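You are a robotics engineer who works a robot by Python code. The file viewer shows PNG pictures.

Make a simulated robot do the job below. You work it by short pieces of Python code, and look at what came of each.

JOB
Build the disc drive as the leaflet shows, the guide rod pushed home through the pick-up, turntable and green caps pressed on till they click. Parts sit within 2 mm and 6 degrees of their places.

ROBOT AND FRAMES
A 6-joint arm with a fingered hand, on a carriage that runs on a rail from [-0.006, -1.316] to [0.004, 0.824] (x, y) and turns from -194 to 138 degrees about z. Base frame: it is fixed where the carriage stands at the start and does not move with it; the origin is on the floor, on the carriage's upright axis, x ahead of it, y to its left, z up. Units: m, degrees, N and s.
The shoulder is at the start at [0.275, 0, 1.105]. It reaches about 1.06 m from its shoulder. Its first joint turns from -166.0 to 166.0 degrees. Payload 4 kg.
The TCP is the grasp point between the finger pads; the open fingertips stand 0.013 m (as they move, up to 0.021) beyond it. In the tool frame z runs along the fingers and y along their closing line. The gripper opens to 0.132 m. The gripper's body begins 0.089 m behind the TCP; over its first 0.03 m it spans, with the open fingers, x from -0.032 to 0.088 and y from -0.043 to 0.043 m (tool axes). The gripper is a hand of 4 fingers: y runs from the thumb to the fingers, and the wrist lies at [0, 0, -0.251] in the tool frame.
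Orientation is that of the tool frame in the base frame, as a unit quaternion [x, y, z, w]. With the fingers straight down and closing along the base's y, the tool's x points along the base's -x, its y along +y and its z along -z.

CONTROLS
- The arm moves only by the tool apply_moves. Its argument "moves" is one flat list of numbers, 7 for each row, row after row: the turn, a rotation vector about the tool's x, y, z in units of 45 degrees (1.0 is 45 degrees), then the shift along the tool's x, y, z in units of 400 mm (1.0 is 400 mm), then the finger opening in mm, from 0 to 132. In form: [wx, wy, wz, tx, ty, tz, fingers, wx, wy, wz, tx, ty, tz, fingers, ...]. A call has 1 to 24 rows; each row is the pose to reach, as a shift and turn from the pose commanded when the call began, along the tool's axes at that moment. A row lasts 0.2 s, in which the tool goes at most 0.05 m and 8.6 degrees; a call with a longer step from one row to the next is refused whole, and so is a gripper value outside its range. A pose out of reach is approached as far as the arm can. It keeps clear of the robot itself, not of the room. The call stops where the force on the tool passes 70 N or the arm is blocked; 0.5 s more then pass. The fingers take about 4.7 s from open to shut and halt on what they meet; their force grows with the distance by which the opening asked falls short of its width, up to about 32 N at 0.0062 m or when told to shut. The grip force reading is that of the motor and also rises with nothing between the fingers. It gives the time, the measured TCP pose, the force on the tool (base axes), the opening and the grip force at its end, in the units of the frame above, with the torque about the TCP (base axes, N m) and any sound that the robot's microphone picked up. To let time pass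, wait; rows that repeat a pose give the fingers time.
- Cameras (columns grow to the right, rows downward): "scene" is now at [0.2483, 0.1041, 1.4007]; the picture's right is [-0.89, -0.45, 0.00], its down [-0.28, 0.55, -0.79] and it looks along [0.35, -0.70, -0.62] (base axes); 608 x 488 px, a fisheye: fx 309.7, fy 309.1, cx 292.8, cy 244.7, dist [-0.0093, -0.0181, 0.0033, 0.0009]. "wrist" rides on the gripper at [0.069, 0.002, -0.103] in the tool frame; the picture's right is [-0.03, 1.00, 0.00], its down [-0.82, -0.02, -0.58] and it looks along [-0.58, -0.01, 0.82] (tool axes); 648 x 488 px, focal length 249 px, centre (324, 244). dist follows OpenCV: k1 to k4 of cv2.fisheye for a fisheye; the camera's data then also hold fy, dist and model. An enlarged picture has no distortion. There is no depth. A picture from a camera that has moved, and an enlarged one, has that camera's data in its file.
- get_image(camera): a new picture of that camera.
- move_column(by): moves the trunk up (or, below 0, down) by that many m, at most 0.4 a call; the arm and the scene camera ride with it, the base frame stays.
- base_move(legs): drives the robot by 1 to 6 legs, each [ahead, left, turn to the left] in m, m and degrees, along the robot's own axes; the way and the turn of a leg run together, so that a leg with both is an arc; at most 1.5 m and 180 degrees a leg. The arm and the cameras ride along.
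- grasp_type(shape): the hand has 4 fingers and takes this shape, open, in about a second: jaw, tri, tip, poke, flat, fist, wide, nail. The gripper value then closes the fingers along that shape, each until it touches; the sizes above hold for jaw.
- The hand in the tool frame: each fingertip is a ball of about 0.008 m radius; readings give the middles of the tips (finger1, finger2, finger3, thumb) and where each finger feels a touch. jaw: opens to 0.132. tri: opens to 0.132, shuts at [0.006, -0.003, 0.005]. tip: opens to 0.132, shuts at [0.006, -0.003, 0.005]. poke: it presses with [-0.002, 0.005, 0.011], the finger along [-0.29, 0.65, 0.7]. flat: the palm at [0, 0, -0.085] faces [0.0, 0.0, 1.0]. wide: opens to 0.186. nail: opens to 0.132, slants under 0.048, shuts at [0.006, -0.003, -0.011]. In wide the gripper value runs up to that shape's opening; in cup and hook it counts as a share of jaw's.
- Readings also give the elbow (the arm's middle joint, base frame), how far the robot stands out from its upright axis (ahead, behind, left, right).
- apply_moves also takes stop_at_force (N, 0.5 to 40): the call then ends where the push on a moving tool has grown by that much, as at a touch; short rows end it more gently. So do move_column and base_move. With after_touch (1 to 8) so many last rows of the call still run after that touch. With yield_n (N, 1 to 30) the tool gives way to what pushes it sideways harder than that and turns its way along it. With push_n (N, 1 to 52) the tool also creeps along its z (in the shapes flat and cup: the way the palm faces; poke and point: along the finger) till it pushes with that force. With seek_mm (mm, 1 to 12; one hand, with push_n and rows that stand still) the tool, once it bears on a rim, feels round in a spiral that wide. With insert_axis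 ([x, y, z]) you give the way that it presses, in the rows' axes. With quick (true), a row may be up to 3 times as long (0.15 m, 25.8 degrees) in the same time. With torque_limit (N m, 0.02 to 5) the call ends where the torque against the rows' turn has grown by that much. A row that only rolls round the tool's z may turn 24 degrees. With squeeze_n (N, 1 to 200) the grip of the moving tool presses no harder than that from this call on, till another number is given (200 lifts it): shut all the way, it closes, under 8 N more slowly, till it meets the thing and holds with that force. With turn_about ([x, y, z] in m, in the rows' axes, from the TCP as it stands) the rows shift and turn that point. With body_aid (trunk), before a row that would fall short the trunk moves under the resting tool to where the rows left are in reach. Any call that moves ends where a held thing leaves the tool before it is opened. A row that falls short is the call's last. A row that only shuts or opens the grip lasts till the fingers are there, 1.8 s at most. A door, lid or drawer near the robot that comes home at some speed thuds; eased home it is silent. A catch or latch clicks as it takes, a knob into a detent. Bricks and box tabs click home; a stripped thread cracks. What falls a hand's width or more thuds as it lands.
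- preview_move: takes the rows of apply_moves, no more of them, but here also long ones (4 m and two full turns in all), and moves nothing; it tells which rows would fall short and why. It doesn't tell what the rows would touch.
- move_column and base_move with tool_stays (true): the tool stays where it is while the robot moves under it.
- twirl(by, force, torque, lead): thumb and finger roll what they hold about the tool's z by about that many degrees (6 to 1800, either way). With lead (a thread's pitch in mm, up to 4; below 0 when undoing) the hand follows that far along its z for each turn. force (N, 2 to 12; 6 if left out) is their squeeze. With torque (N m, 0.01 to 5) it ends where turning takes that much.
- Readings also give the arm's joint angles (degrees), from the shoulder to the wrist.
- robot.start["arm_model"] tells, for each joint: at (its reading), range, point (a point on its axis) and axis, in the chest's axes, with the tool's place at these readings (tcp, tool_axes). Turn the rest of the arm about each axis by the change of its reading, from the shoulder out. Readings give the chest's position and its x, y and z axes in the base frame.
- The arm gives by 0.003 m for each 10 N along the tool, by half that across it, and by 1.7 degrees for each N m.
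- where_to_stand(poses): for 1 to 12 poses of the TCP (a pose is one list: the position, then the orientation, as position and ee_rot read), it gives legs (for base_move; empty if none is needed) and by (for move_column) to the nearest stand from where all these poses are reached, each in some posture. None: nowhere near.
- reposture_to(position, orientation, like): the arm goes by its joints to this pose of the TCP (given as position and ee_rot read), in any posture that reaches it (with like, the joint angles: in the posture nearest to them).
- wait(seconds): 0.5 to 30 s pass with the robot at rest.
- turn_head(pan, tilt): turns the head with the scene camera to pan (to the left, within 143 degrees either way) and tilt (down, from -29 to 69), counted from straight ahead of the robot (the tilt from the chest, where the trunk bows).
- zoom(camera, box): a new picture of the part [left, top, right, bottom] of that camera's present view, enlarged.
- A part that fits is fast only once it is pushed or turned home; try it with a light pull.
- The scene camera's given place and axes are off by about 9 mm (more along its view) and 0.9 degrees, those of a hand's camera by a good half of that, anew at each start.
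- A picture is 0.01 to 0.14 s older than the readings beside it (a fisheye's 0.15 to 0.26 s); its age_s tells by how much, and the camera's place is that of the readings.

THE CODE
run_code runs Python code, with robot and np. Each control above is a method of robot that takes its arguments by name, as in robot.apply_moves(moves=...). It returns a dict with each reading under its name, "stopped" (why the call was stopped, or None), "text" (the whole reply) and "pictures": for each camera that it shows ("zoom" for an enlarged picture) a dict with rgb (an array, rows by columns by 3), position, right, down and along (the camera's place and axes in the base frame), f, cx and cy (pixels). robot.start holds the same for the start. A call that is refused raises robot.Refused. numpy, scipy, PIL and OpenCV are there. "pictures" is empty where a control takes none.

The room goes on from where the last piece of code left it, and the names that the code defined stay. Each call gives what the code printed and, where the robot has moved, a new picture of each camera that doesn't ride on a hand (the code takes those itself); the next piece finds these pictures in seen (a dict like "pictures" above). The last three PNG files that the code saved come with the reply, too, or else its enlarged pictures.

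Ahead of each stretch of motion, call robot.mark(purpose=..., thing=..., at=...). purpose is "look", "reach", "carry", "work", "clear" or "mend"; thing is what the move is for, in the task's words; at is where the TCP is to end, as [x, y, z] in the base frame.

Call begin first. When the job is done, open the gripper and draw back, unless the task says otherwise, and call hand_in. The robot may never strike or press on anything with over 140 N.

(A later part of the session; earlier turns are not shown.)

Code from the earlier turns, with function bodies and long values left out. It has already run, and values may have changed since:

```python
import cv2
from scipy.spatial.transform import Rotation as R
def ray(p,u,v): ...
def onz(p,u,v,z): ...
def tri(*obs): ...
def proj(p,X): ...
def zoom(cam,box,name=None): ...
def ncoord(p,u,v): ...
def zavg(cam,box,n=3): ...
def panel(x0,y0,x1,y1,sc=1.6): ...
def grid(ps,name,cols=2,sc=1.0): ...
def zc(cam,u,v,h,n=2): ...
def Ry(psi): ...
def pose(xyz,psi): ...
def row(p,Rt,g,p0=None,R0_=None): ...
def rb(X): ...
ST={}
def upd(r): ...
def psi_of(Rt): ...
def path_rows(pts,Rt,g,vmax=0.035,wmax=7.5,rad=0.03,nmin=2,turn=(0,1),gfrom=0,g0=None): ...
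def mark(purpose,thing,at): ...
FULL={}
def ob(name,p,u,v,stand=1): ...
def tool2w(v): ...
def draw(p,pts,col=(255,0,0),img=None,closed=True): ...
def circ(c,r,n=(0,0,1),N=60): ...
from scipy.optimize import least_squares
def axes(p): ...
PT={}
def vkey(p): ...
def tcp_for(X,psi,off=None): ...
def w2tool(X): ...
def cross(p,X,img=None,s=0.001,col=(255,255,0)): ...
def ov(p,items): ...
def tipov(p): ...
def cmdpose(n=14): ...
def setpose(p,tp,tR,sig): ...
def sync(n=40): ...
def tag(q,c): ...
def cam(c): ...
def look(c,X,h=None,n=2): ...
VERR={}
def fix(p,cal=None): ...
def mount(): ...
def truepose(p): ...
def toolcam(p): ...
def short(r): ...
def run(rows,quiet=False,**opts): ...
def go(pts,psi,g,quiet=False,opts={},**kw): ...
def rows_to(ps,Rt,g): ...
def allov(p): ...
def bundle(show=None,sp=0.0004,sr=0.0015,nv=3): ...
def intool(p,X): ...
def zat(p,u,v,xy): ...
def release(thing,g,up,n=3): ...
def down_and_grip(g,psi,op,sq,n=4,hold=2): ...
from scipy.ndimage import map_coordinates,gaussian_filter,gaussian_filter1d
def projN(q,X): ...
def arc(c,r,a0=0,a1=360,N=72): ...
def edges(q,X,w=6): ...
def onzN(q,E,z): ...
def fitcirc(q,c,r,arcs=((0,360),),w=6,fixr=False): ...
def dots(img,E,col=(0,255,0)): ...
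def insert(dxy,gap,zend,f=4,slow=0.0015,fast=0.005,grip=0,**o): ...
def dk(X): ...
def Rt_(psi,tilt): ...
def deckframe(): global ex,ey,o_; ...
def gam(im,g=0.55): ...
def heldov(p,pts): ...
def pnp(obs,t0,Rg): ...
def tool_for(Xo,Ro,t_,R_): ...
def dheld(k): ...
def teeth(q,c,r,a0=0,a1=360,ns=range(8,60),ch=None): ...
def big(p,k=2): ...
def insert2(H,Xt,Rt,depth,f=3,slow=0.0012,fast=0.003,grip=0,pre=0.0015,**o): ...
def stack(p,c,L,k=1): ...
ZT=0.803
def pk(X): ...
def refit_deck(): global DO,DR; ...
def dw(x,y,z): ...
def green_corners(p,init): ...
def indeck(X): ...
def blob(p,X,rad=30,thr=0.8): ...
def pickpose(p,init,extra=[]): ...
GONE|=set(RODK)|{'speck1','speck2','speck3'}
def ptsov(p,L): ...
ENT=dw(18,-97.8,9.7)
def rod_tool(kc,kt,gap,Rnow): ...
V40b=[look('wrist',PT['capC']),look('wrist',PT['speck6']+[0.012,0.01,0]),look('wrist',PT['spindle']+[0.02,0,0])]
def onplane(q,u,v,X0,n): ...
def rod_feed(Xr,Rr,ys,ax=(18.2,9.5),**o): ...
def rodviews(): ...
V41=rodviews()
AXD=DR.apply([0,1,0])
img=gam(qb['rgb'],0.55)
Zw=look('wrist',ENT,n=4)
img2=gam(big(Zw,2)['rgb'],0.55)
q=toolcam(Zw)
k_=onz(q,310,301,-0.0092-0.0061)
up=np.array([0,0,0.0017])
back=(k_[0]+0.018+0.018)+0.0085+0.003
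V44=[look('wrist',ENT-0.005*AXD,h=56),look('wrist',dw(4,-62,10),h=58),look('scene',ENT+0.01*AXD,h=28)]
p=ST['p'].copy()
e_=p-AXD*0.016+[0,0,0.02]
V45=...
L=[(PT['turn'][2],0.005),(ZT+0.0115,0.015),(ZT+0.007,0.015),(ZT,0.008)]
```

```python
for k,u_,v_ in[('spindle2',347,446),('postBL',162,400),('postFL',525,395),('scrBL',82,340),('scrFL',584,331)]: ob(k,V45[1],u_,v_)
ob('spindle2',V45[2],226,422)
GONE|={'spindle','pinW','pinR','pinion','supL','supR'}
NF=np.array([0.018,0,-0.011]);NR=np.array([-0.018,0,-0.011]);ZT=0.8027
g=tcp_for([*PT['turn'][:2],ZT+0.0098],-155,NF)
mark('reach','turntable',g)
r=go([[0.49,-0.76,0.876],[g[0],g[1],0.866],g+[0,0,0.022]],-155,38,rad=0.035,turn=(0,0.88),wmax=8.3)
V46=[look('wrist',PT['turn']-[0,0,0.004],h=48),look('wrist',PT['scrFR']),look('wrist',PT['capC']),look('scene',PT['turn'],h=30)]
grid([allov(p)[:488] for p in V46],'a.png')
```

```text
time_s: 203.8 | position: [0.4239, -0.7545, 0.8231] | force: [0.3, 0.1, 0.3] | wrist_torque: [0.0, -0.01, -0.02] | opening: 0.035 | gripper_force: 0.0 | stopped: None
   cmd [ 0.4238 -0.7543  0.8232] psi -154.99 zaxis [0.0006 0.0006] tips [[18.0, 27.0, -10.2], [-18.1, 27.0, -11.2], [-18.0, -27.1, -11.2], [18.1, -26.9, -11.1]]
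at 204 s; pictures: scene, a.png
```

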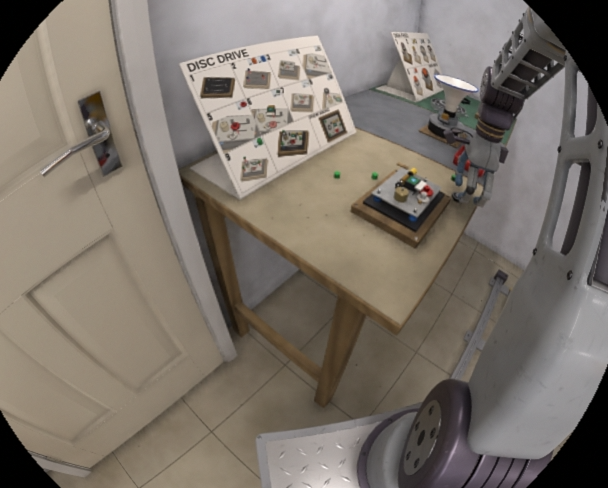

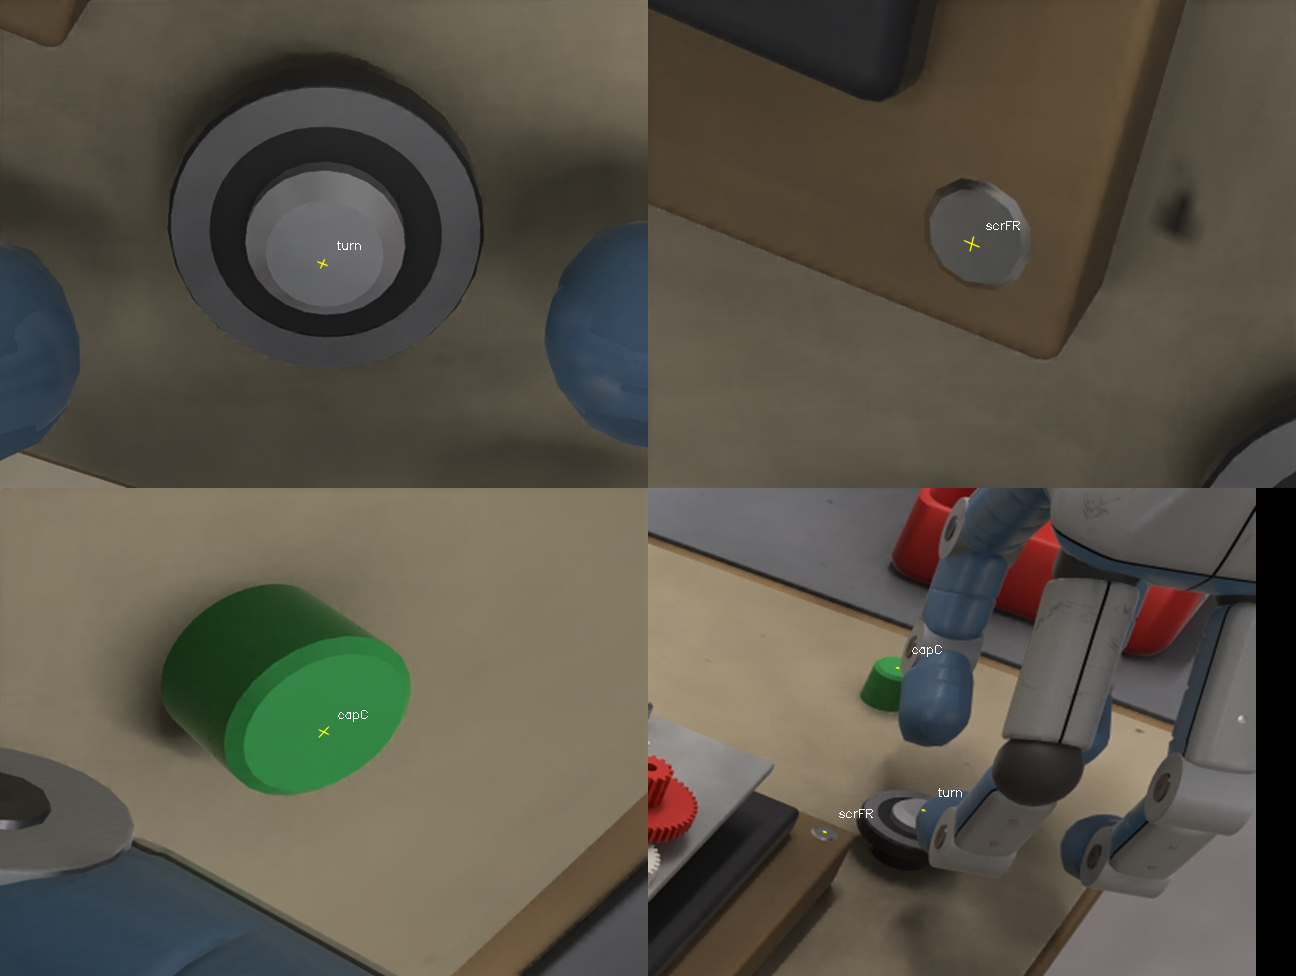

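```python
ob('turn',V46[0],324.5,255);ob('scrFR',V46[1],329,238);ob('capC',V46[2],325,236)
bundle(['turn','spindle2'],nv=1)
q=fix(V46[0]);T=PT['turn']
zd=zat(q,326,234,T);print('disc top',zd-ZT)
ring=fitcirc(q,[*T[:2],zd],0.011,w=6);print(ring[:3],fitcirc(q,[*T[:2],zd],0.0147,w=5)[:3],fitcirc(q,T,0.0054,w=5)[:3])
for zb in (0.006,0.007,0.008): print(zb,projN(q,circ([*T[:2],ZT+zb],0.015))[:,1].min())
X=tool2w(intool(V46[0],[*T[:2],zd-0.0025]));print(X)
assert abs(X[2]-0.8122)<0.002
g=tcp_for(X,-155,NF)
r=down_and_grip(g,-155,38,12)
V47=[look('wrist',PT['turn']-[0,0,0.004],h=56,n=1),look('wrist',PT['scrFR'],n=1),look('scene',PT['turn'],h=30,n=1)]
grid([gam(allov(p)[:488],0.7) for p in V47],'b.png',3)
```

```text
rms 0.68 wrist [-0.0021 -0.0004  0.0052  0.0046 -0.0048  0.0011] tips rms 4.4 mount [ 0.0721  0.0067 -0.0994]
  outlier pinR0 wrist None [-0.1271  3.4546]
turn [ 0.4402 -0.747   0.8188]
spindle2 [ 0.5224 -0.5918  0.87  ]
view 203.8 tcp true-cmd mm [-0.35 -0.08  0.34] deg [-0.02  0.03 -0.03]
disc top 0.011729002346520634
(array([ 0.4398, -0.7472,  0.8144]), np.float64(0.01098028054884482), 2.016468007140504e-06) (array([ 0.4398, -0.7472,  0.8144]), np.float64(0.01461728580025104), 2.3605325312227136e-05) (array([ 0.4402, -0.747 ,  0.8188]), np.float64(0.005373535170670706), 1.3476258778656602e-06)
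0.006 57.05123247387593
0.007 60.76829375302657
0.008 64.53852471202998
[ 0.4405 -0.7469  0.8116]
time_s: 207.3 | position: [0.4228, -0.7546, 0.8008] | force: [1.1, 0.4, -0.6] | mean force: [0.18, -0.05, 0.03] | wrist_torque: [0.0, -0.02, 0.03] | opening: 0.0105 | gripper_force: 12.3 | touch: [[0.0183, 0.0164, -0.0111], -, -, [0.018, -0.0141, -0.0116]] | stopped: None
   cmd [ 0.4242 -0.7546  0.8007] psi -155.13 zaxis [0.0002 0.0001] tips [[18.1, 20.9, -11.1], [-17.9, 5.9, -11.1], [-18.0, -6.0, -11.1], [18.0, -19.1, -11.1]]
at 207 s; pictures: scene, b.png
```

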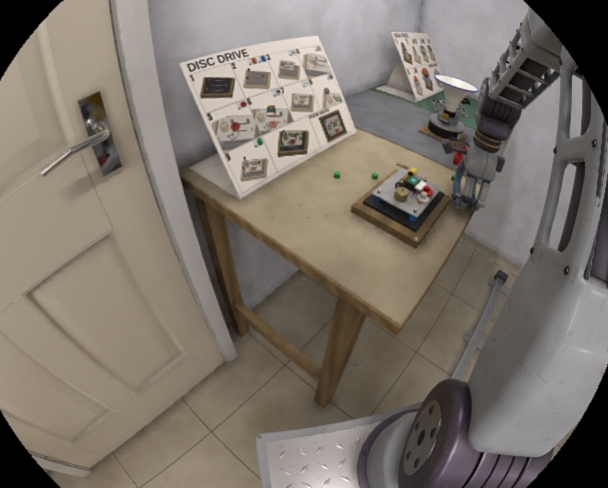

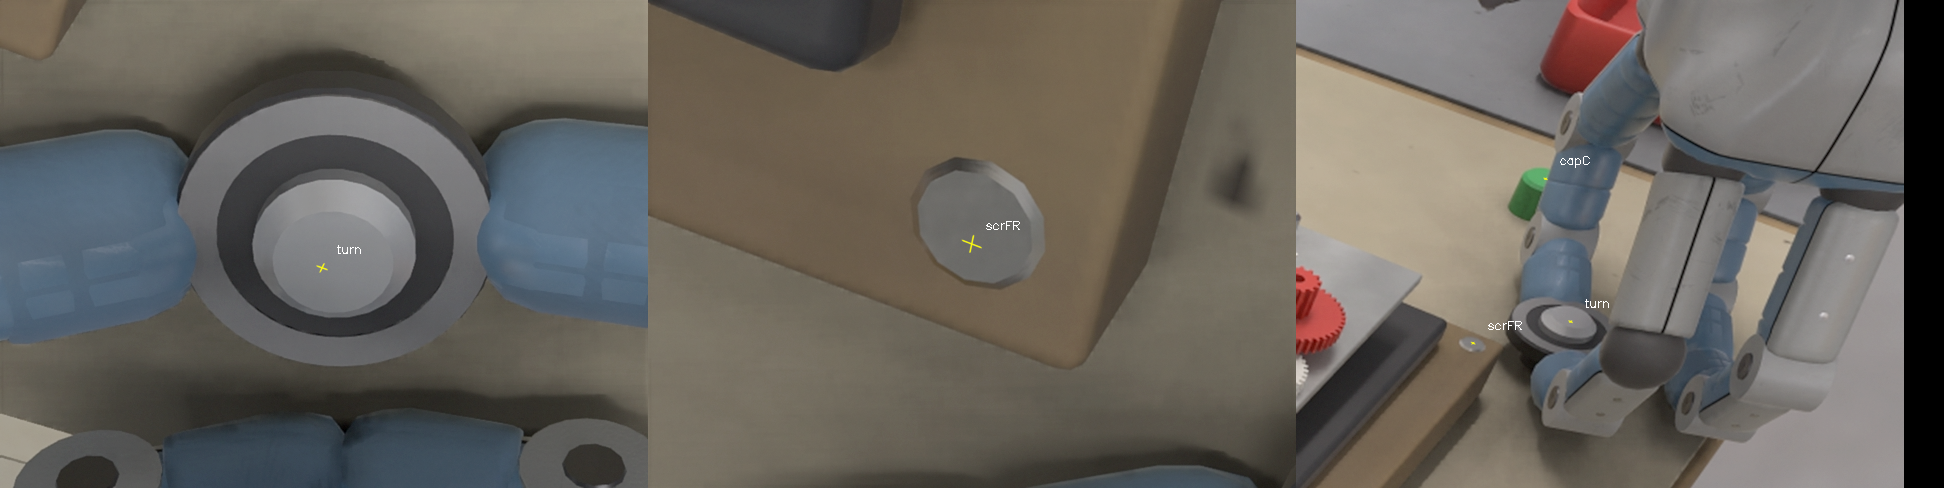

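```python
GONE.add('turn')
def fit_rings(q,rings,X0,w=6,tilt=True,up=1):
    """rings: (height along the axis, radius, arcs); returns base point and axis"""
    x=np.r_[X0,0,0]
    def pts(x,h,r_,a,b,N):
        Rr=R.from_rotvec([x[3],x[4],0]);return x[:3]+Rr.apply(arc([0,0,h*up],r_,a,b,N))
    for ww in (w,w/2,2.5):
        Es=[(h,r_,edges(q,pts(x,h,r_,a,b,max(6,int((b-a)/4))),ww)[0]) for h,r_,arcs in rings for a,b in arcs]
        def res(x):
            n=R.from_rotvec([x[3],x[4],0]).apply([0,0,1]);out=[]
            for h,r_,E in Es:
                c=x[:3]+n*h*up;D=q['along']+np.outer((E[:,0]-q['cx'])/q['f'],q['right'])+np.outer((E[:,1]-q['cy'])/q['f'],q['down'])
                Y=q['position']+D*(((c-q['position'])@n)/(D@n))[:,None];out.append((np.linalg.norm(Y-c,axis=1)-r_)*1e4)
            return np.r_[np.concatenate(out),x[3:]*(1 if tilt else 1e4)]
        so=least_squares(res,x,loss='cauchy',f_scale=0.6,x_scale=1e-3);x=so.x
    return x[:3],R.from_rotvec([x[3],x[4],0]).apply([0,0,1]),np.median(np.abs(so.fun))/10,np.vstack([e[2] for e in Es])
TR=[(0.0111,0.01103,[(0,360)]),(0.0161,0.00537,[(0,360)]),(0.0111,0.01469,[(-55,55),(125,235)])]
b0=intool(V46[0],[*T[:2],ZT]);print(b0,fit_rings(toolcam(V46[0]),TR,b0,4,up=-1)[:3])
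q=toolcam(V47[0]);HT,n_,e,E=fit_rings(q,TR,onz(q,333,262,-0.0175)+[0,0,0.0161],5,up=-1);print(HT,n_,e)
g=tcp_for(PT['spindle2']+[0,0,0.004],-200,HT)
mark('carry','turntable',g-[0,0,0.011])
r=go([[*ST['p'][:2],g[2]+0.018],g+[0,0,0.018],g],-200,0,rad=0.03,turn=(0.2,0.95))
V48=[look('wrist',tool2w(HT)+[0,0,0.012],h=56),look('wrist',PT['postBL']),look('wrist',PT['scrBL']),look('scene',PT['spindle2'],h=28),look('wrist',PT['capB']),FULL['wrist_raw']]
grid([gam(allov(p)[:488],0.8) for p in V48[:5]]+[V48[5]],'c.png',3)
```

```text
[0.0183 0.0004 0.0208] (array([0.016 , 0.0002, 0.0227]), array([-0.0755, -0.0066,  0.9971]), np.float64(0.09630438587212176))
[ 0.0178  0.0012 -0.0027] [-0.0438  0.0173  0.9989] 0.06547080587391077
time_s: 210.1 | position: [0.5055, -0.5846, 0.8704] | force: [0.1, -0.4, -0.1] | wrist_torque: [-0.02, 0.02, 0.02] | opening: 0.0105 | gripper_force: 11.2 | touch: [[0.0184, 0.0169, -0.0104], -, -, [0.0191, -0.0144, -0.0111]] | stopped: None
   cmd [ 0.506  -0.5843  0.8712] psi -199.94 zaxis [ 0.0003 -0.0008] tips [[18.0, 21.1, -11.1], [-18.0, 6.1, -11.0], [-18.0, -5.9, -11.1], [18.0, -18.9, -11.0]]
at 210 s; pictures: scene, c.png
```

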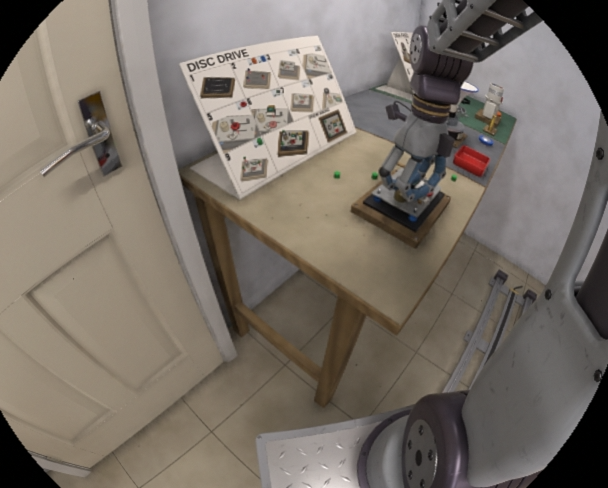

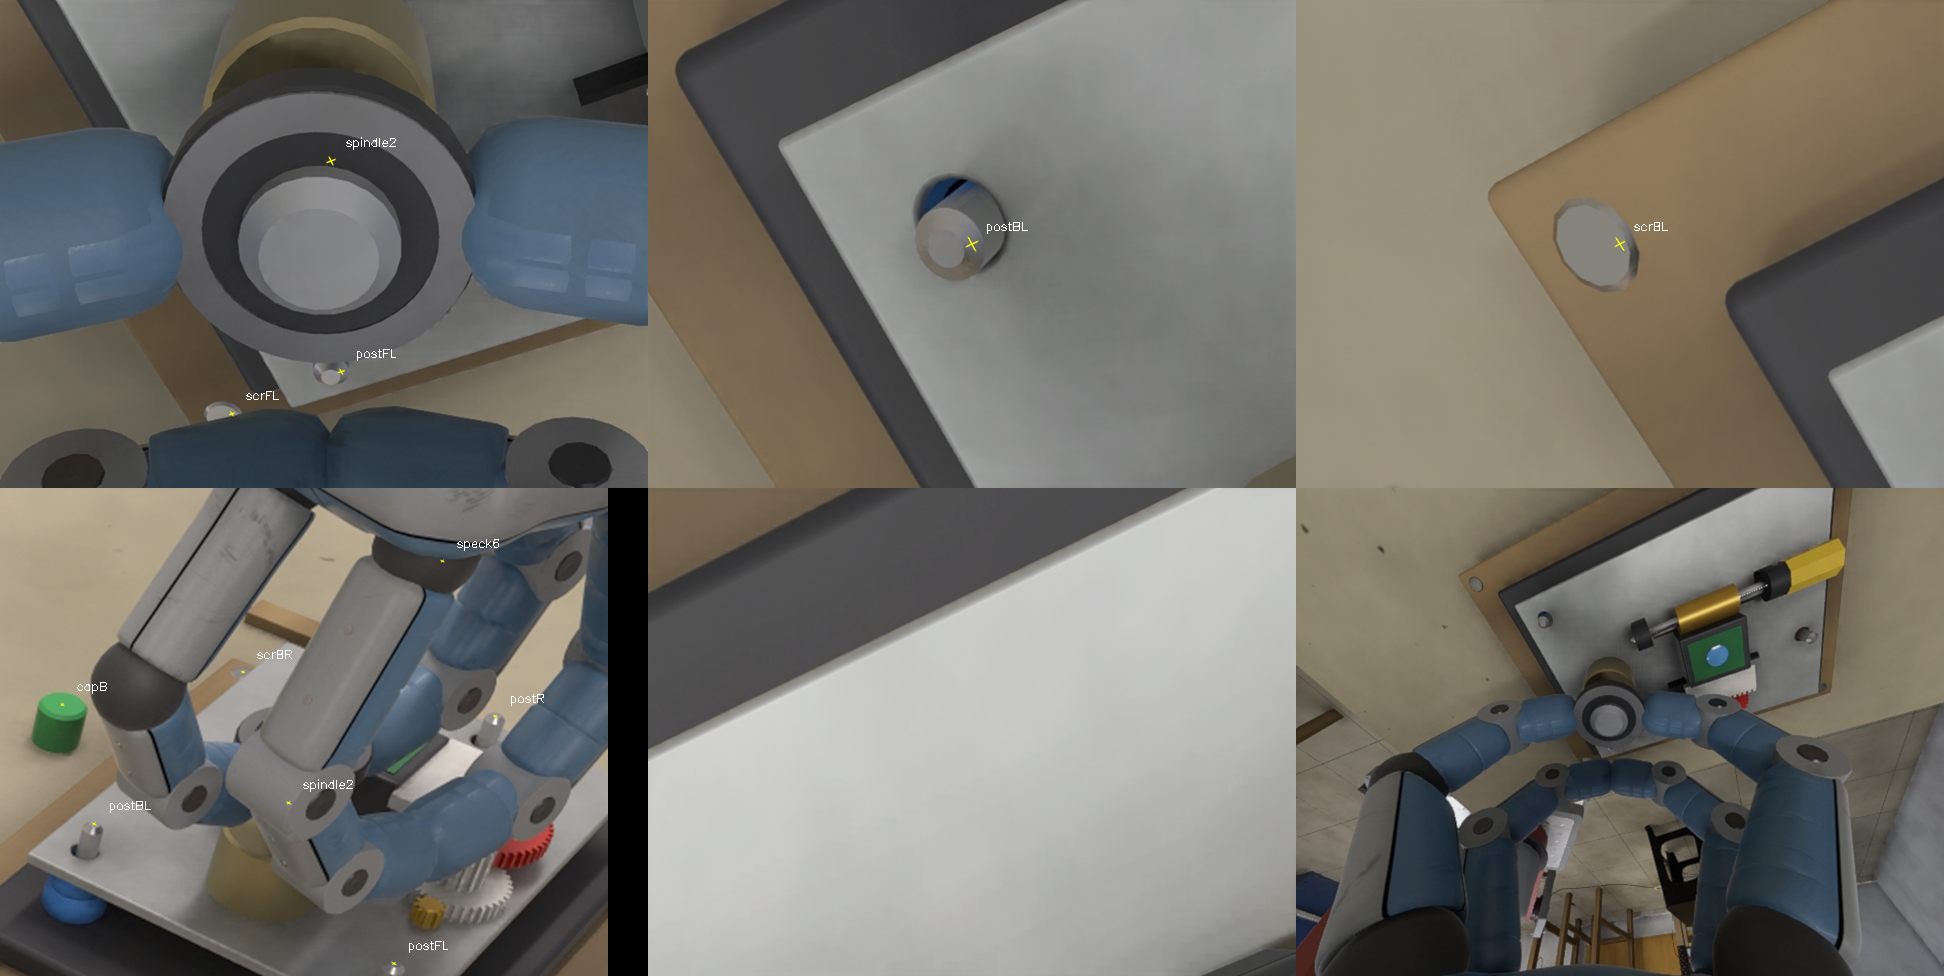

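```python
Vr=look('wrist',PT['postR']);Vp=look('wrist',dw(6,-66,14),h=62)
ob('postBL',V48[1],298,248);ob('scrBL',V48[2],296,244);ob('postFL',V48[0],331,377)
bundle([],nv=1)
c,r_,e,E0=fitcirc(fix(Vr),PT['postR'],0.00125,w=5);print(c,r_,e);ob('postR',Vr,*proj(fix(Vr),c))
bundle(['spindle2'],nv=1)
q=fix(V46[0]);ct,rt,_,_=fitcirc(q,T,0.0054,w=4);cr,rr,_,_=fitcirc(q,[*T[:2],zd],0.011,w=6)
zr=zat(q,*proj(q,cr),ct);cr,rr,_,_=fitcirc(q,[*ct[:2],zr],0.011,w=4);print(ct,rt,cr,rr)
TR=[(zr-ZT,rr,[(0,360)]),(ct[2]-ZT,rt,[(0,360)])]
print(fit_rings(toolcam(V46[0]),TR,b0,4,up=-1)[:3],intool(V46[0],[*ct[:2],ZT]))
q=toolcam(V47[0]);print(fit_rings(q,TR,onz(q,333,262,-0.0182)+[0,0,0.0161],5,up=-1)[:3])
q=toolcam(V48[0]);HT,n_,e,E=fit_rings(q,TR,onz(q,319,259,-0.0182)+[0,0,0.0161],5,up=-1);print(HT,n_,e)
print('no tilt',fit_rings(q,TR,HT,4,tilt=False,up=-1)[:3])
sp_=intool(V48[0],PT['spindle2']);print('spindle',sp_)
cm,rm,e,E2=fitcirc(q,sp_+[0,0,0.0083],0.0122,arcs=[(-50,50)],w=5,fixr=True);print('motor',cm,e)
img=dots(dots(gam(V48[0]['rgb'],0.8),E),E2,(255,0,0))
grid([img,dots(allov(Vr),E0),Vp],'a.png',3)
```

```text
rms 0.68 wrist [-0.0024 -0.0005  0.0054  0.0046 -0.0048  0.0011] tips rms 4.4 mount [ 0.0722  0.0067 -0.0993]
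  outlier pinR0 wrist None [-0.1146  3.4644]
view 210.1 tcp true-cmd mm [-0.53 -1.24 -1.11] deg [-0.12  0.05 -0.01]
[ 0.5094 -0.6876  0.8531] 0.0013997039363914622 4.9313697325660696e-05
rms 0.68 wrist [-0.0024 -0.0006  0.0052  0.0047 -0.0048  0.0011] tips rms 4.4 mount [ 0.0722  0.0067 -0.0993]
  outlier pinR0 wrist None [-0.1031  3.4625]
spindle2 [ 0.5224 -0.5917  0.8701]
view 210.1 tcp true-cmd mm [-0.54 -1.18 -1.34] deg [-0.08  0.04  0.  ]
[ 0.4402 -0.747   0.8188] 0.005374513176738764 [ 0.4402 -0.747   0.8152] 0.010902984164167052
(array([0.0182, 0.0005, 0.0209]), array([-0.0015,  0.0011,  1.    ]), np.float64(0.000750641858238317)) [0.0183 0.0005 0.0208]
(array([ 0.0184,  0.0013, -0.0027]), array([-0.0107,  0.0174,  0.9998]), np.float64(0.000797791798760536))
[ 0.0185  0.0012 -0.0026] [-0.0086  0.012   0.9999] 0.0011203766559940084
no tilt (array([ 0.0187,  0.001 , -0.0027]), array([-0.,  0.,  1.]), np.float64(0.02456200421291181))
spindle [ 0.018   0.0001 -0.0002]
motor [0.0176 0.     0.0081] 2.668484699063379e-05
at 210 s; pictures: a.png
```

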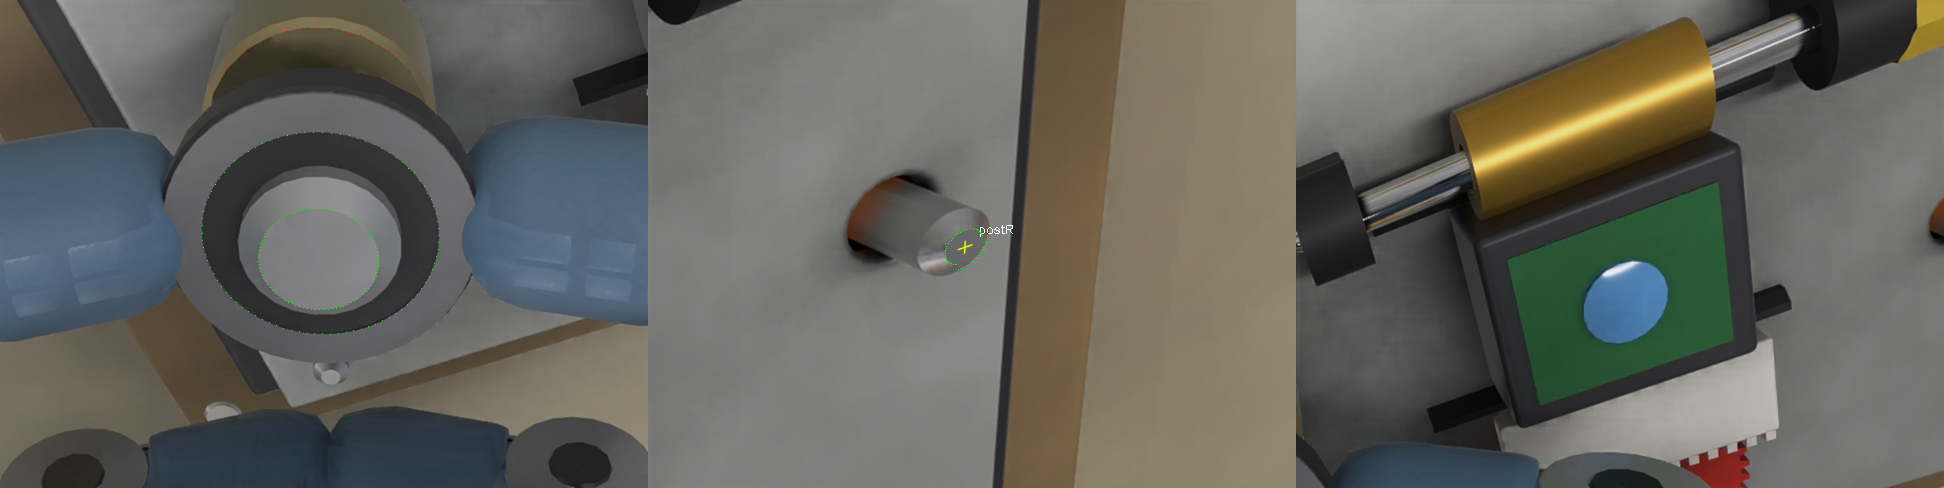

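```python
p=tool2w([-0.0006,-0.0011,0.0009])
r=run(rows_to([(p+ST['p'])/2,p],-200,0))
def track(p0,X,p1,half=30,search=45):
    """finds the world point X, as seen in p0, in the new picture p1 (warped by the level plane through X)"""
    q0,q1=fix(p0),fix(p1);u,v=proj(q1,X)
    us,vs=np.meshgrid(np.arange(-half,half+1)+u,np.arange(-half,half+1)+v)
    uv0=projN(q0,onzN(q1,np.c_[us.ravel(),vs.ravel()],X[2])).reshape(2*half+1,2*half+1,2)
    def gm(im):
        g_=gaussian_filter(im.astype(np.float32).mean(2),1.2);return np.sqrt(np.hypot(*np.gradient(g_))).astype(np.float32)
    Tm=gm(cv2.remap(p0['rgb'],(uv0[...,0]-.5).astype(np.float32),(uv0[...,1]-.5).astype(np.float32),cv2.INTER_LINEAR,borderMode=cv2.BORDER_REPLICATE))
    n=half+search;us,vs=np.meshgrid(np.arange(-n,n+1)+u-.5,np.arange(-n,n+1)+v-.5)
    I=gm(cv2.remap(p1['rgb'],us.astype(np.float32),vs.astype(np.float32),cv2.INTER_LINEAR,borderMode=cv2.BORDER_REPLICATE))
    M=cv2.matchTemplate(I,Tm,cv2.TM_CCOEFF_NORMED);j,i=np.unravel_index(M[1:-1,1:-1].argmax(),(2*search-1,)*2);i+=1;j+=1
    du=0.5*(M[j,i-1]-M[j,i+1])/(M[j,i-1]-2*M[j,i]+M[j,i+1]);dv=0.5*(M[j-1,i]-M[j+1,i])/(M[j-1,i]-2*M[j,i]+M[j+1,i])
    return u+i-search+du,v+j-search+dv,float(M[j,i])
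def localize(obs):
    """obs: (picture, world point, u, v); sets this view's error"""
    k=vkey(obs[0][0])
    def res(x):
        VERR[k]=x;return np.r_[np.concatenate([proj(fix(p),X)-[u,v] for p,X,u,v in obs]),x/([0.0012]*3+[0.001]*3)]
    so=least_squares(res,np.zeros(6),x_scale=1e-3,loss='soft_l1',f_scale=2);VERR[k]=so.x;tp,tR=truepose(obs[0][0])
    print('loc res',so.fun[:-6].round(1),'true-cmd',((tp-obs[0][0]['tcp'])*1000).round(2))
def relocalize(refs):
    obs=[]
    for k,p0 in refs:
        p1=look('wrist',PT[k],n=1);u,v,s=track(p0,PT[k],p1,half=45 if k.startswith('scr') else 30)
        if s>0.5: obs.append((p1,PT[k],u,v))
        else: print('lost',k,s)
    localize(obs);return obs
REF=[('postBL',V48[1]),('scrBL',V48[2]),('postR',Vr)]
o=relocalize(REF)
def turnstate():
    p=look('wrist',tool2w(HT)+[0,0,0.012],h=56,n=1);q=toolcam(p);H,n_,e,E=fit_rings(q,TR,HT,6,up=-1)
    print('hub',H,n_,round(e,3),'spindle',intool(p,PT['spindle2']));return p,H,intool(p,PT['spindle2'])
p_,HT,sp_=turnstate()
```

```text
time_s: 210.7 | position: [0.5065, -0.584, 0.8695] | force: [-0.2, -0.1, -0.1] | wrist_torque: [0.01, 0.03, 0.01] | opening: 0.0105 | gripper_force: 12.3 | touch: [[0.0177, 0.0156, -0.0104], -, -, [0.0195, -0.0144, -0.0108]] | stopped: None
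   cmd [ 0.5058 -0.5832  0.8703] psi -200.00 zaxis [-0.0005  0.0002] tips [[18.0, 21.0, -11.0], [-18.0, 6.1, -11.0], [-17.9, -6.0, -11.0], [17.9, -19.0, -11.0]]
loc res [-0.6  0.4  0.5  0.1  0.2 -0.6] true-cmd [-0.22 -0.87 -0.1 ]
hub [ 0.0185  0.0012 -0.0026] [-0.0088  0.0119  0.9999] 0.001 spindle [0.0184 0.0015 0.0001]
at 211 s; pictures: scene, 3060_zoom.png, 3061_zoom.png, 3062_zoom.png
```

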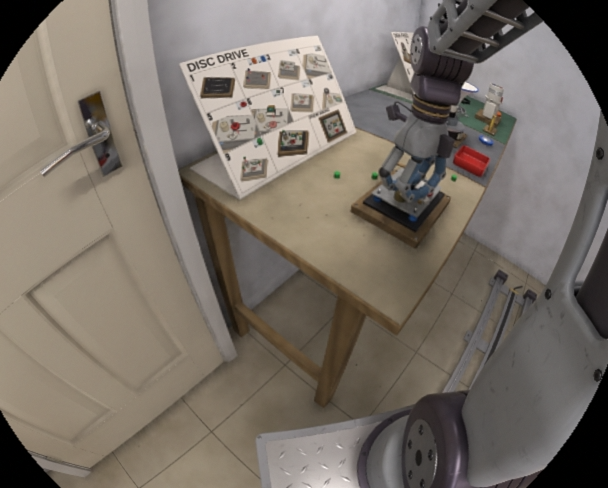

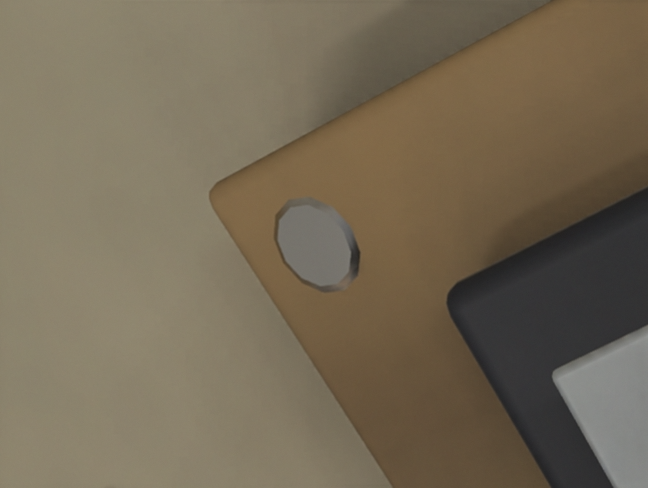

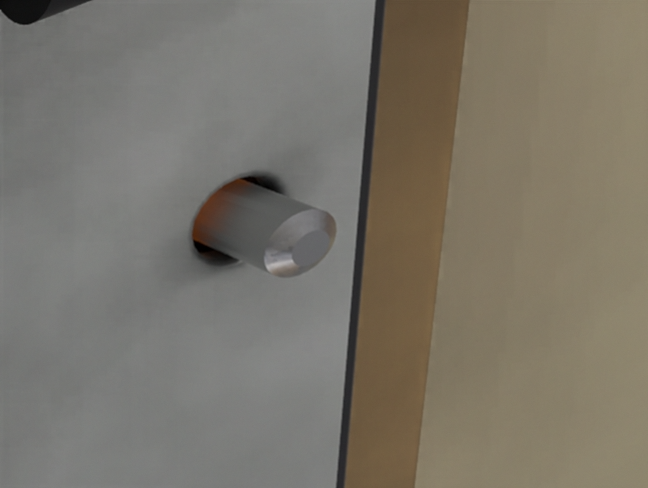

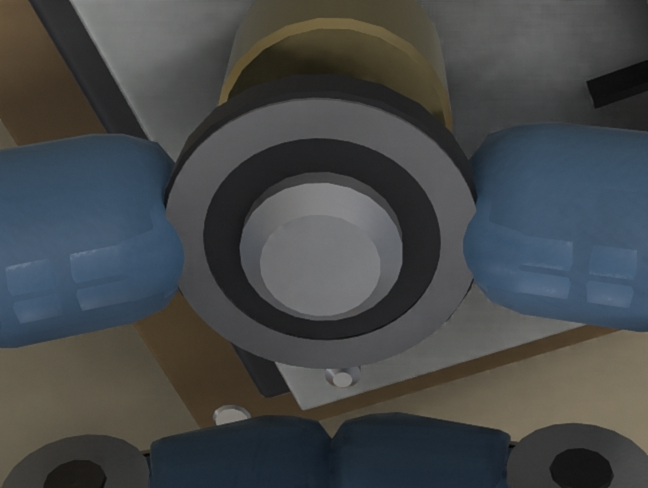

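```python
p=tool2w([-0.0001,0.0003,0])
r=run(rows_to([p-[0,0,d/1000] for d in(1,2,3,4,5,6,7,8,9,10,11,12)],-200,0),stop_at_force=4,squeeze_n=20)
o=relocalize(REF);p_,HT,sp_=turnstate();print('on by mm',(HT[2]-sp_[2])*1000)
grid([gam(p_['rgb'],0.8),look('scene',PT['spindle2'],h=28,n=1)['rgb'][:488]],'a.png')
```

```text
time_s: 213.5 | position: [0.5062, -0.5841, 0.8599] | force: [0.7, 0.2, 3.0] | wrist_torque: [0.02, -0.04, -0.03] | opening: 0.01 | gripper_force: 19.9 | touch: [[0.0178, 0.0161, -0.0114], -, -, [0.0186, -0.0136, -0.0111]] | heard: snap | stopped: None
   cmd [ 0.5056 -0.5832  0.8584] psi -199.95 zaxis [0.0002 0.0017] tips [[18.0, 21.1, -11.1], [-17.9, 6.2, -11.0], [-18.0, -5.9, -11.0], [18.0, -17.8, -11.0]]
loc res [-0.9  0.6  0.8 -0.3  0.2 -0.3] true-cmd [-0.18 -0.92  1.15]
hub [ 0.0186  0.0016 -0.0034] [-0.0012 -0.0008  1.    ] 0.002 spindle [ 0.0185  0.0014 -0.0105]
on by mm 7.182144067150412
at 213 s; pictures: scene, a.png
```

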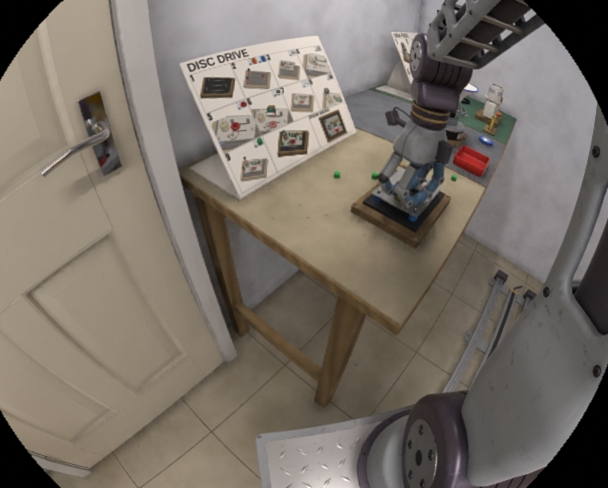

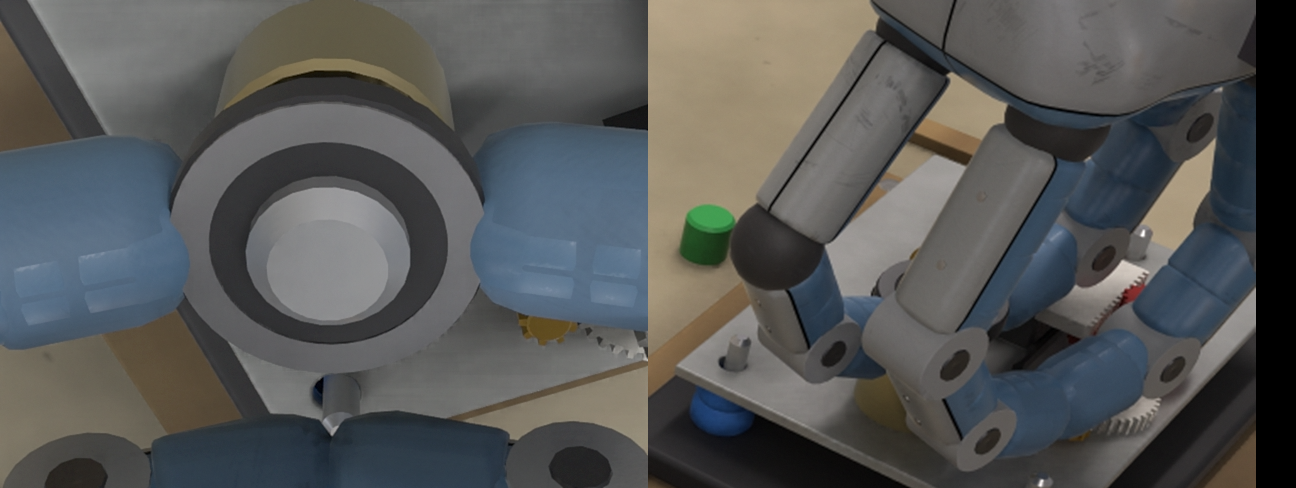

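```python
def motor_rel(p,H):
    q=toolcam(p);best=None
    cm,rm,e,E2=fitcirc(q,H+[-0.0004,0,0.0011],0.0122,arcs=[(-25,25)],w=5,fixr=True);return ((cm-H)*1000).round(2)
print('motor rim vs hub before',motor_rel(p_,HT))
p=ST['p'].copy();mark('work','turntable',p+[0,0,0.003])
r=run(rows_to([p+[0,0,0.0015],p+[0,0,0.003]],-200,0))
o=relocalize(REF);p2,H2,sp_=turnstate();print('hub raised by',7.18-(H2[2]-sp_[2])*1000,'motor rim vs hub',motor_rel(p2,H2))
grid([gam(p2['rgb'],0.8),look('scene',PT['spindle2'],h=28,n=1)['rgb'][:488]],'b.png')
```

```text
motor rim vs hub before [-0.58 -0.05  1.1 ]
time_s: 214.3 | position: [0.5065, -0.5844, 0.8602] | force: [0.1, 0.1, -0.9] | wrist_torque: [0.04, 0.04, 0.0] | opening: 0.0097 | gripper_force: 20.1 | touch: [[0.0181, 0.0155, -0.011], -, -, [0.0186, -0.0131, -0.0113]] | stopped: None
   cmd [ 0.5056 -0.5834  0.8613] psi -199.98 zaxis [-0.0001 -0.002 ] tips [[17.9, 21.0, -11.0], [-18.0, 6.0, -11.0], [-18.1, -6.1, -11.0], [18.0, -18.0, -11.0]]
loc res [-0.1 -0.1  0.1  0.6  0.1 -0.5] true-cmd [-0.22 -0.58 -0.79]
hub [ 0.0186  0.0016 -0.0024] [-0.0044 -0.0017  1.    ] 0.002 spindle [ 0.0186  0.0015 -0.0096]
hub raised by 0.03434583119691048 motor rim vs hub [-0.55 -0.03  1.1 ]
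at 214 s; pictures: scene, b.png
```

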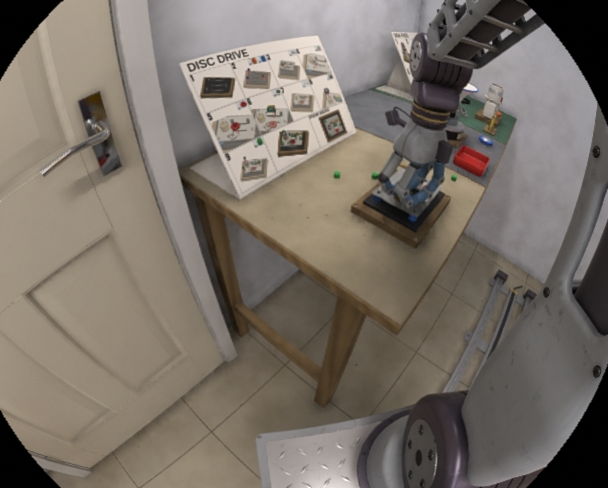

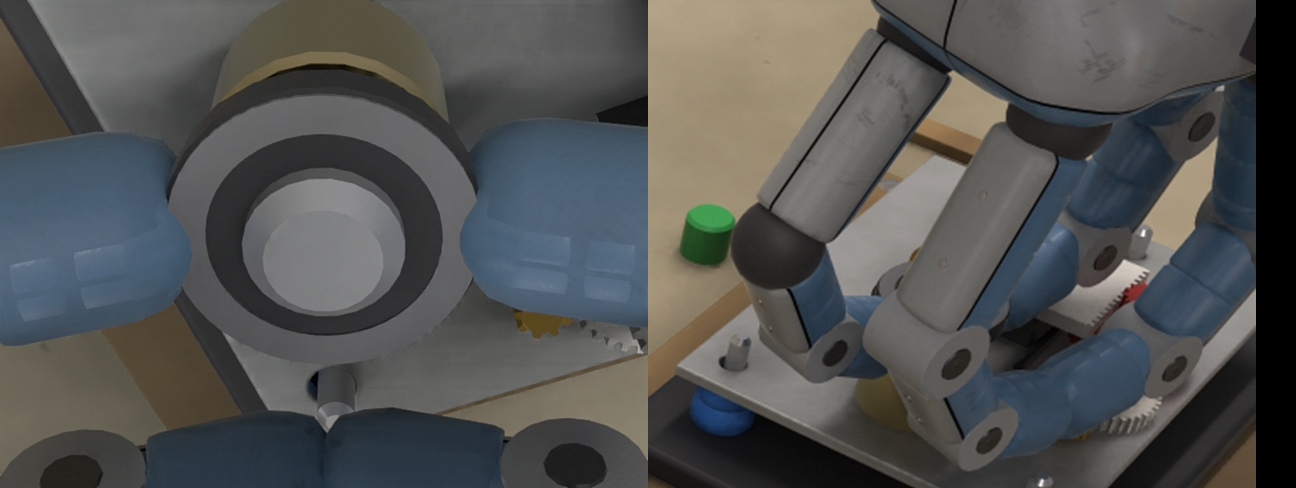

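```python
release('turntable',37,0.024)
V49=look('wrist',PT['spindle2'],h=50,n=1)
g=tcp_for([*PT['capA'][:2],ZT+0.0085],-200,NF)
mark('reach','green cap',g)
r=go([[g[0],g[1],0.888],g+[0,0,0.02]],-200,23,rad=0.04)
V50=[look('wrist',PT['capA']-[0,0,0.004]),look('scene',dw(0,-55,15),h=34)]
grid([V49,allov(V50[0]),V50[1]['rgb'][60:548]],'c.png',3)
```

```text
time_s: 216.7 | position: [0.5055, -0.5829, 0.8852] | force: [-0.2, 0.0, -0.1] | wrist_torque: [0.03, 0.01, 0.01] | opening: 0.0372 | gripper_force: 0.0 | stopped: None
   cmd [ 0.5054 -0.5834  0.8853] psi -199.98 zaxis [-0.0014 -0.0021] tips [[18.0, 26.0, -11.0], [-17.9, 26.0, -11.0], [-17.8, -26.1, -11.0], [18.1, -26.0, -10.1]]
time_s: 218.8 | position: [0.6659, -0.6101, 0.8205] | force: [0.1, 0.3, 0.3] | wrist_torque: [0.05, -0.03, 0.01] | opening: 0.022 | gripper_force: 0.1 | stopped: None
   cmd [ 0.6653 -0.6091  0.8203] psi -200.14 zaxis [0.0019 0.0008] tips [[18.0, 20.0, -11.0], [-18.0, 19.0, -11.1], [-18.0, -20.0, -11.0], [18.0, -20.0, -11.1]]
at 219 s; pictures: scene, c.png
```

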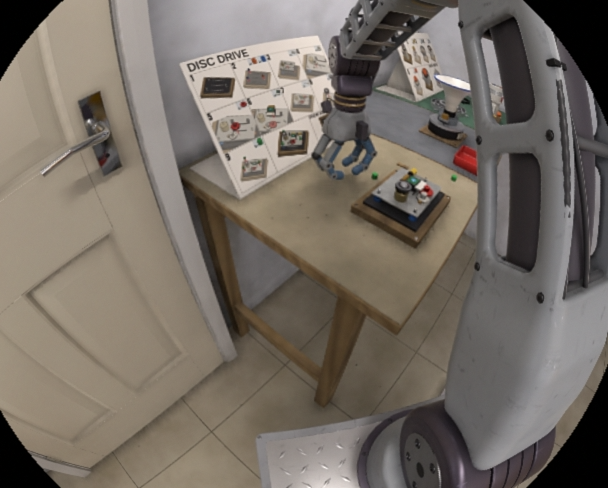

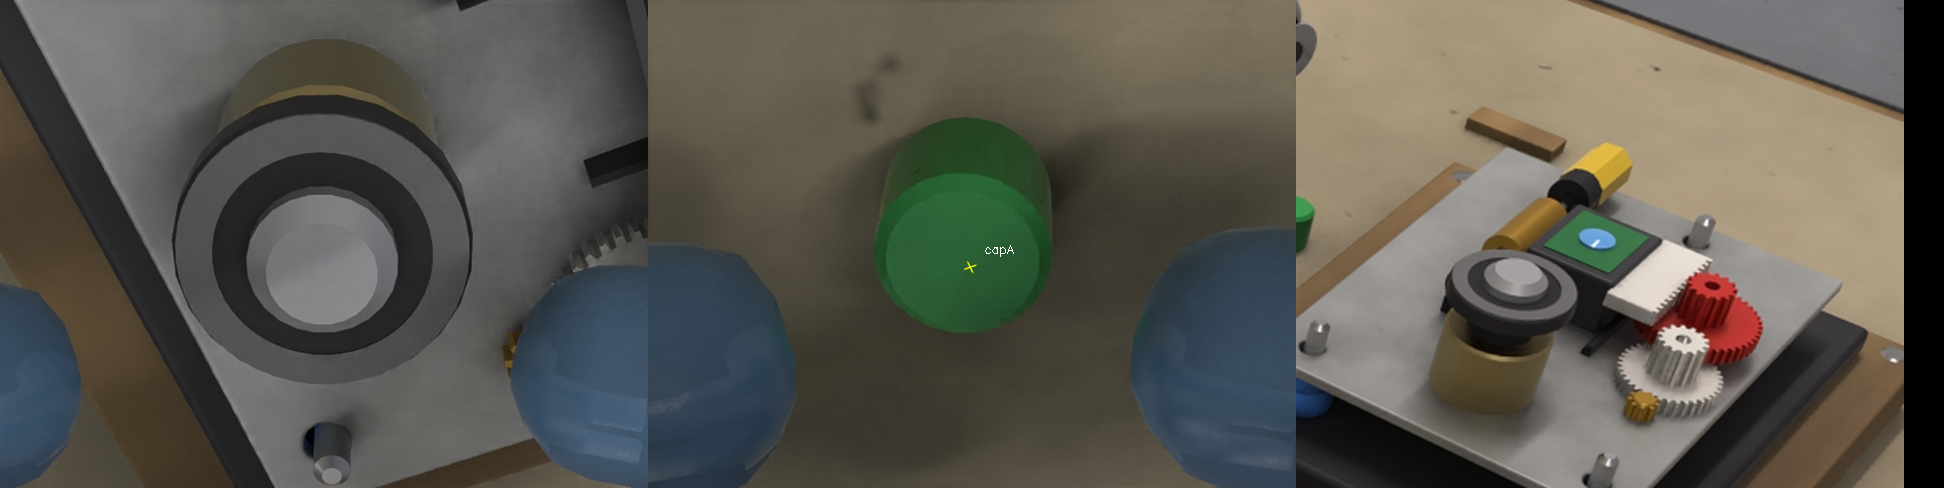

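```python
rs=[]
for p,uv in((V40b[0],(328,226)),(V46[2],(325,236)),(V41[4],(318,226))):
    q=fix(p);c,r_,e,E=fitcirc(q,onz(q,*uv,0.8147),0.006,w=4);print(c,r_,e);rs.append(r_)
RC=float(np.median(rs))
def captool(p,c0,w=5):
    q=toolcam(p);c,r_,e,E=fitcirc(q,c0,RC,w=w);c2=q['position']+(c-q['position'])*RC/r_
    print('cap top',c,'r',round(r_*1000,3),'res',round(e*1000,3),'-> by size',c2);return c,c2,E
q=toolcam(V50[0]);c,c2,E=captool(V50[0],onz(q,314.5,261,ST['p'][2]-0.8147),4)
assert abs(c2[2]-c[2])<0.002
X=tool2w((c+c2)/2)-[0,0,0.0037]
r=down_and_grip(tcp_for(X,-200,NF),-200,23,10)
GONE.add('capA')
V51=look('wrist',tool2w(NF),h=46,n=1)
c,c2,E=captool(V51,[0.018,(ST['tips'][0][1]+ST['tips'][3][1])/2,-0.0145],6)
grid([dots(gam(V51['rgb'],0.7),E)],'a.png',1)
```

```text
[ 0.475  -0.8257  0.8147] 0.005961747131425758 1.402577357590036e-05
[ 0.4747 -0.8257  0.8147] 0.005996178675688759 2.0222424980489897e-05
[ 0.4748 -0.8256  0.8147] 0.005970731751848566 1.3824547688287472e-05
cap top [ 0.018  -0.0007  0.0056] r 5.984 res 0.02 -> by size [ 0.0181 -0.0007  0.0054]
time_s: 221.7 | position: [0.6661, -0.6095, 0.7998] | force: [0.5, 0.5, -0.7] | mean force: [0.01, 0.02, 0.17] | wrist_torque: [-0.02, -0.05, -0.04] | opening: 0.0034 | gripper_force: 10.0 | touch: [[0.0176, 0.0073, -0.0107], -, -, [0.0179, -0.0069, -0.011]] | stopped: None
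   cmd [ 0.6655 -0.6086  0.8001] psi -199.91 zaxis [-0.0017 -0.0008] tips [[18.0, 13.0, -11.0], [-17.9, 4.9, -11.1], [-17.9, -5.9, -11.0], [18.1, -12.0, -11.1]]
cap top [ 0.0178  0.0002 -0.0145] r 6.076 res 0.034 -> by size [ 0.0188  0.0003 -0.016 ]
at 222 s; pictures: scene, a.png
```

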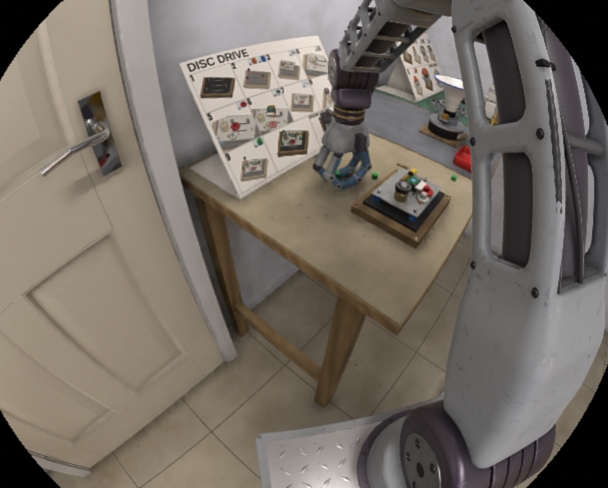

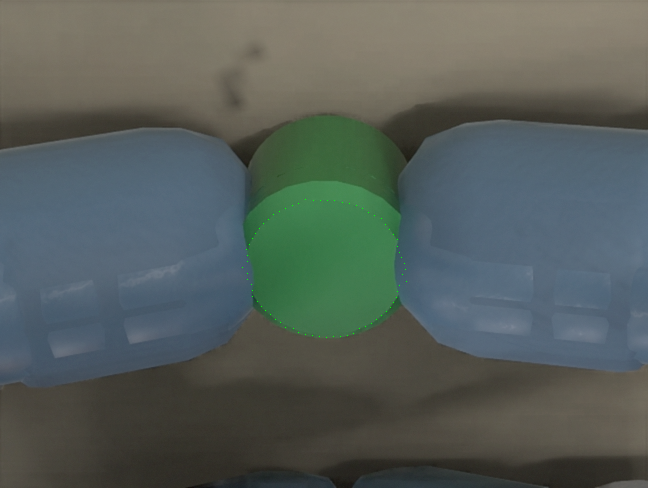

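```python
def captool(p,c0,w=5,arcs=((-55,55),(125,235))):
    q=toolcam(p);c,r_,e,E=fitcirc(q,c0,RC,arcs=arcs,w=w);c2=q['position']+(c-q['position'])*RC/r_
    cb,_,eb,Eb=fitcirc(q,c+[0,0,0.012],0.007,arcs=[(-55,55)],w=5,fixr=True)
    print('cap top',c,'r',round(r_*1000,3),'res',round(e*1000,3),'-> by size',c2,'bottom',cb,round(eb*1000,3));return c,c2,np.vstack([E,Eb])
captool(V50[0],[0.018,-0.0007,0.0055],3)
c,c2,E=captool(V51,[0.0181,0.0003,-0.015],3)
HC=c+[0,0,0.012]
g=tcp_for(PT['postFL']+[0,0,0.004],-210,HC)
mark('carry','green cap',g-[0,0,0.011])
r=go([[*ST['p'][:2],0.892],[g[0],g[1],0.892],g],-210,0,rad=0.028,vmax=0.04)
V52=[look('wrist',tool2w(NF)-[0,0,0.005],h=50,n=1),look('wrist',PT['postBL'],n=1),look('wrist',PT['scrBL'],n=1),look('wrist',PT['postR'],n=1),FULL['wrist_raw'],look('scene',PT['postFL'],h=28,n=1)]
grid([gam(allov(p)[:488],0.8) for p in V52],'b.png',3,0.8)
```

```text
cap top [ 0.018  -0.0007  0.0055] r 5.973 res 0.021 -> by size [ 0.0181 -0.0007  0.0055] bottom [ 0.0181 -0.0007  0.0175] 0.002
cap top [ 0.0182  0.0003 -0.015 ] r 6.053 res 0.023 -> by size [ 0.0189  0.0003 -0.0161] bottom [ 0.0182  0.0002 -0.003 ] 0.011
time_s: 224.5 | position: [0.4666, -0.5675, 0.8535] | force: [0.8, -0.8, 0.3] | wrist_torque: [-0.01, 0.01, 0.0] | opening: 0.0028 | gripper_force: 9.7 | touch: [[0.0177, 0.0079, -0.0106], -, -, [0.018, -0.0076, -0.0113]] | stopped: None
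   cmd [ 0.4676 -0.5669  0.8542] psi -210.03 zaxis [0.0007 0.0012] tips [[17.9, 13.0, -11.1], [-18.0, 5.0, -10.1], [-17.9, -6.0, -11.1], [18.0, -11.9, -11.0]]
at 225 s; pictures: scene, b.png
```

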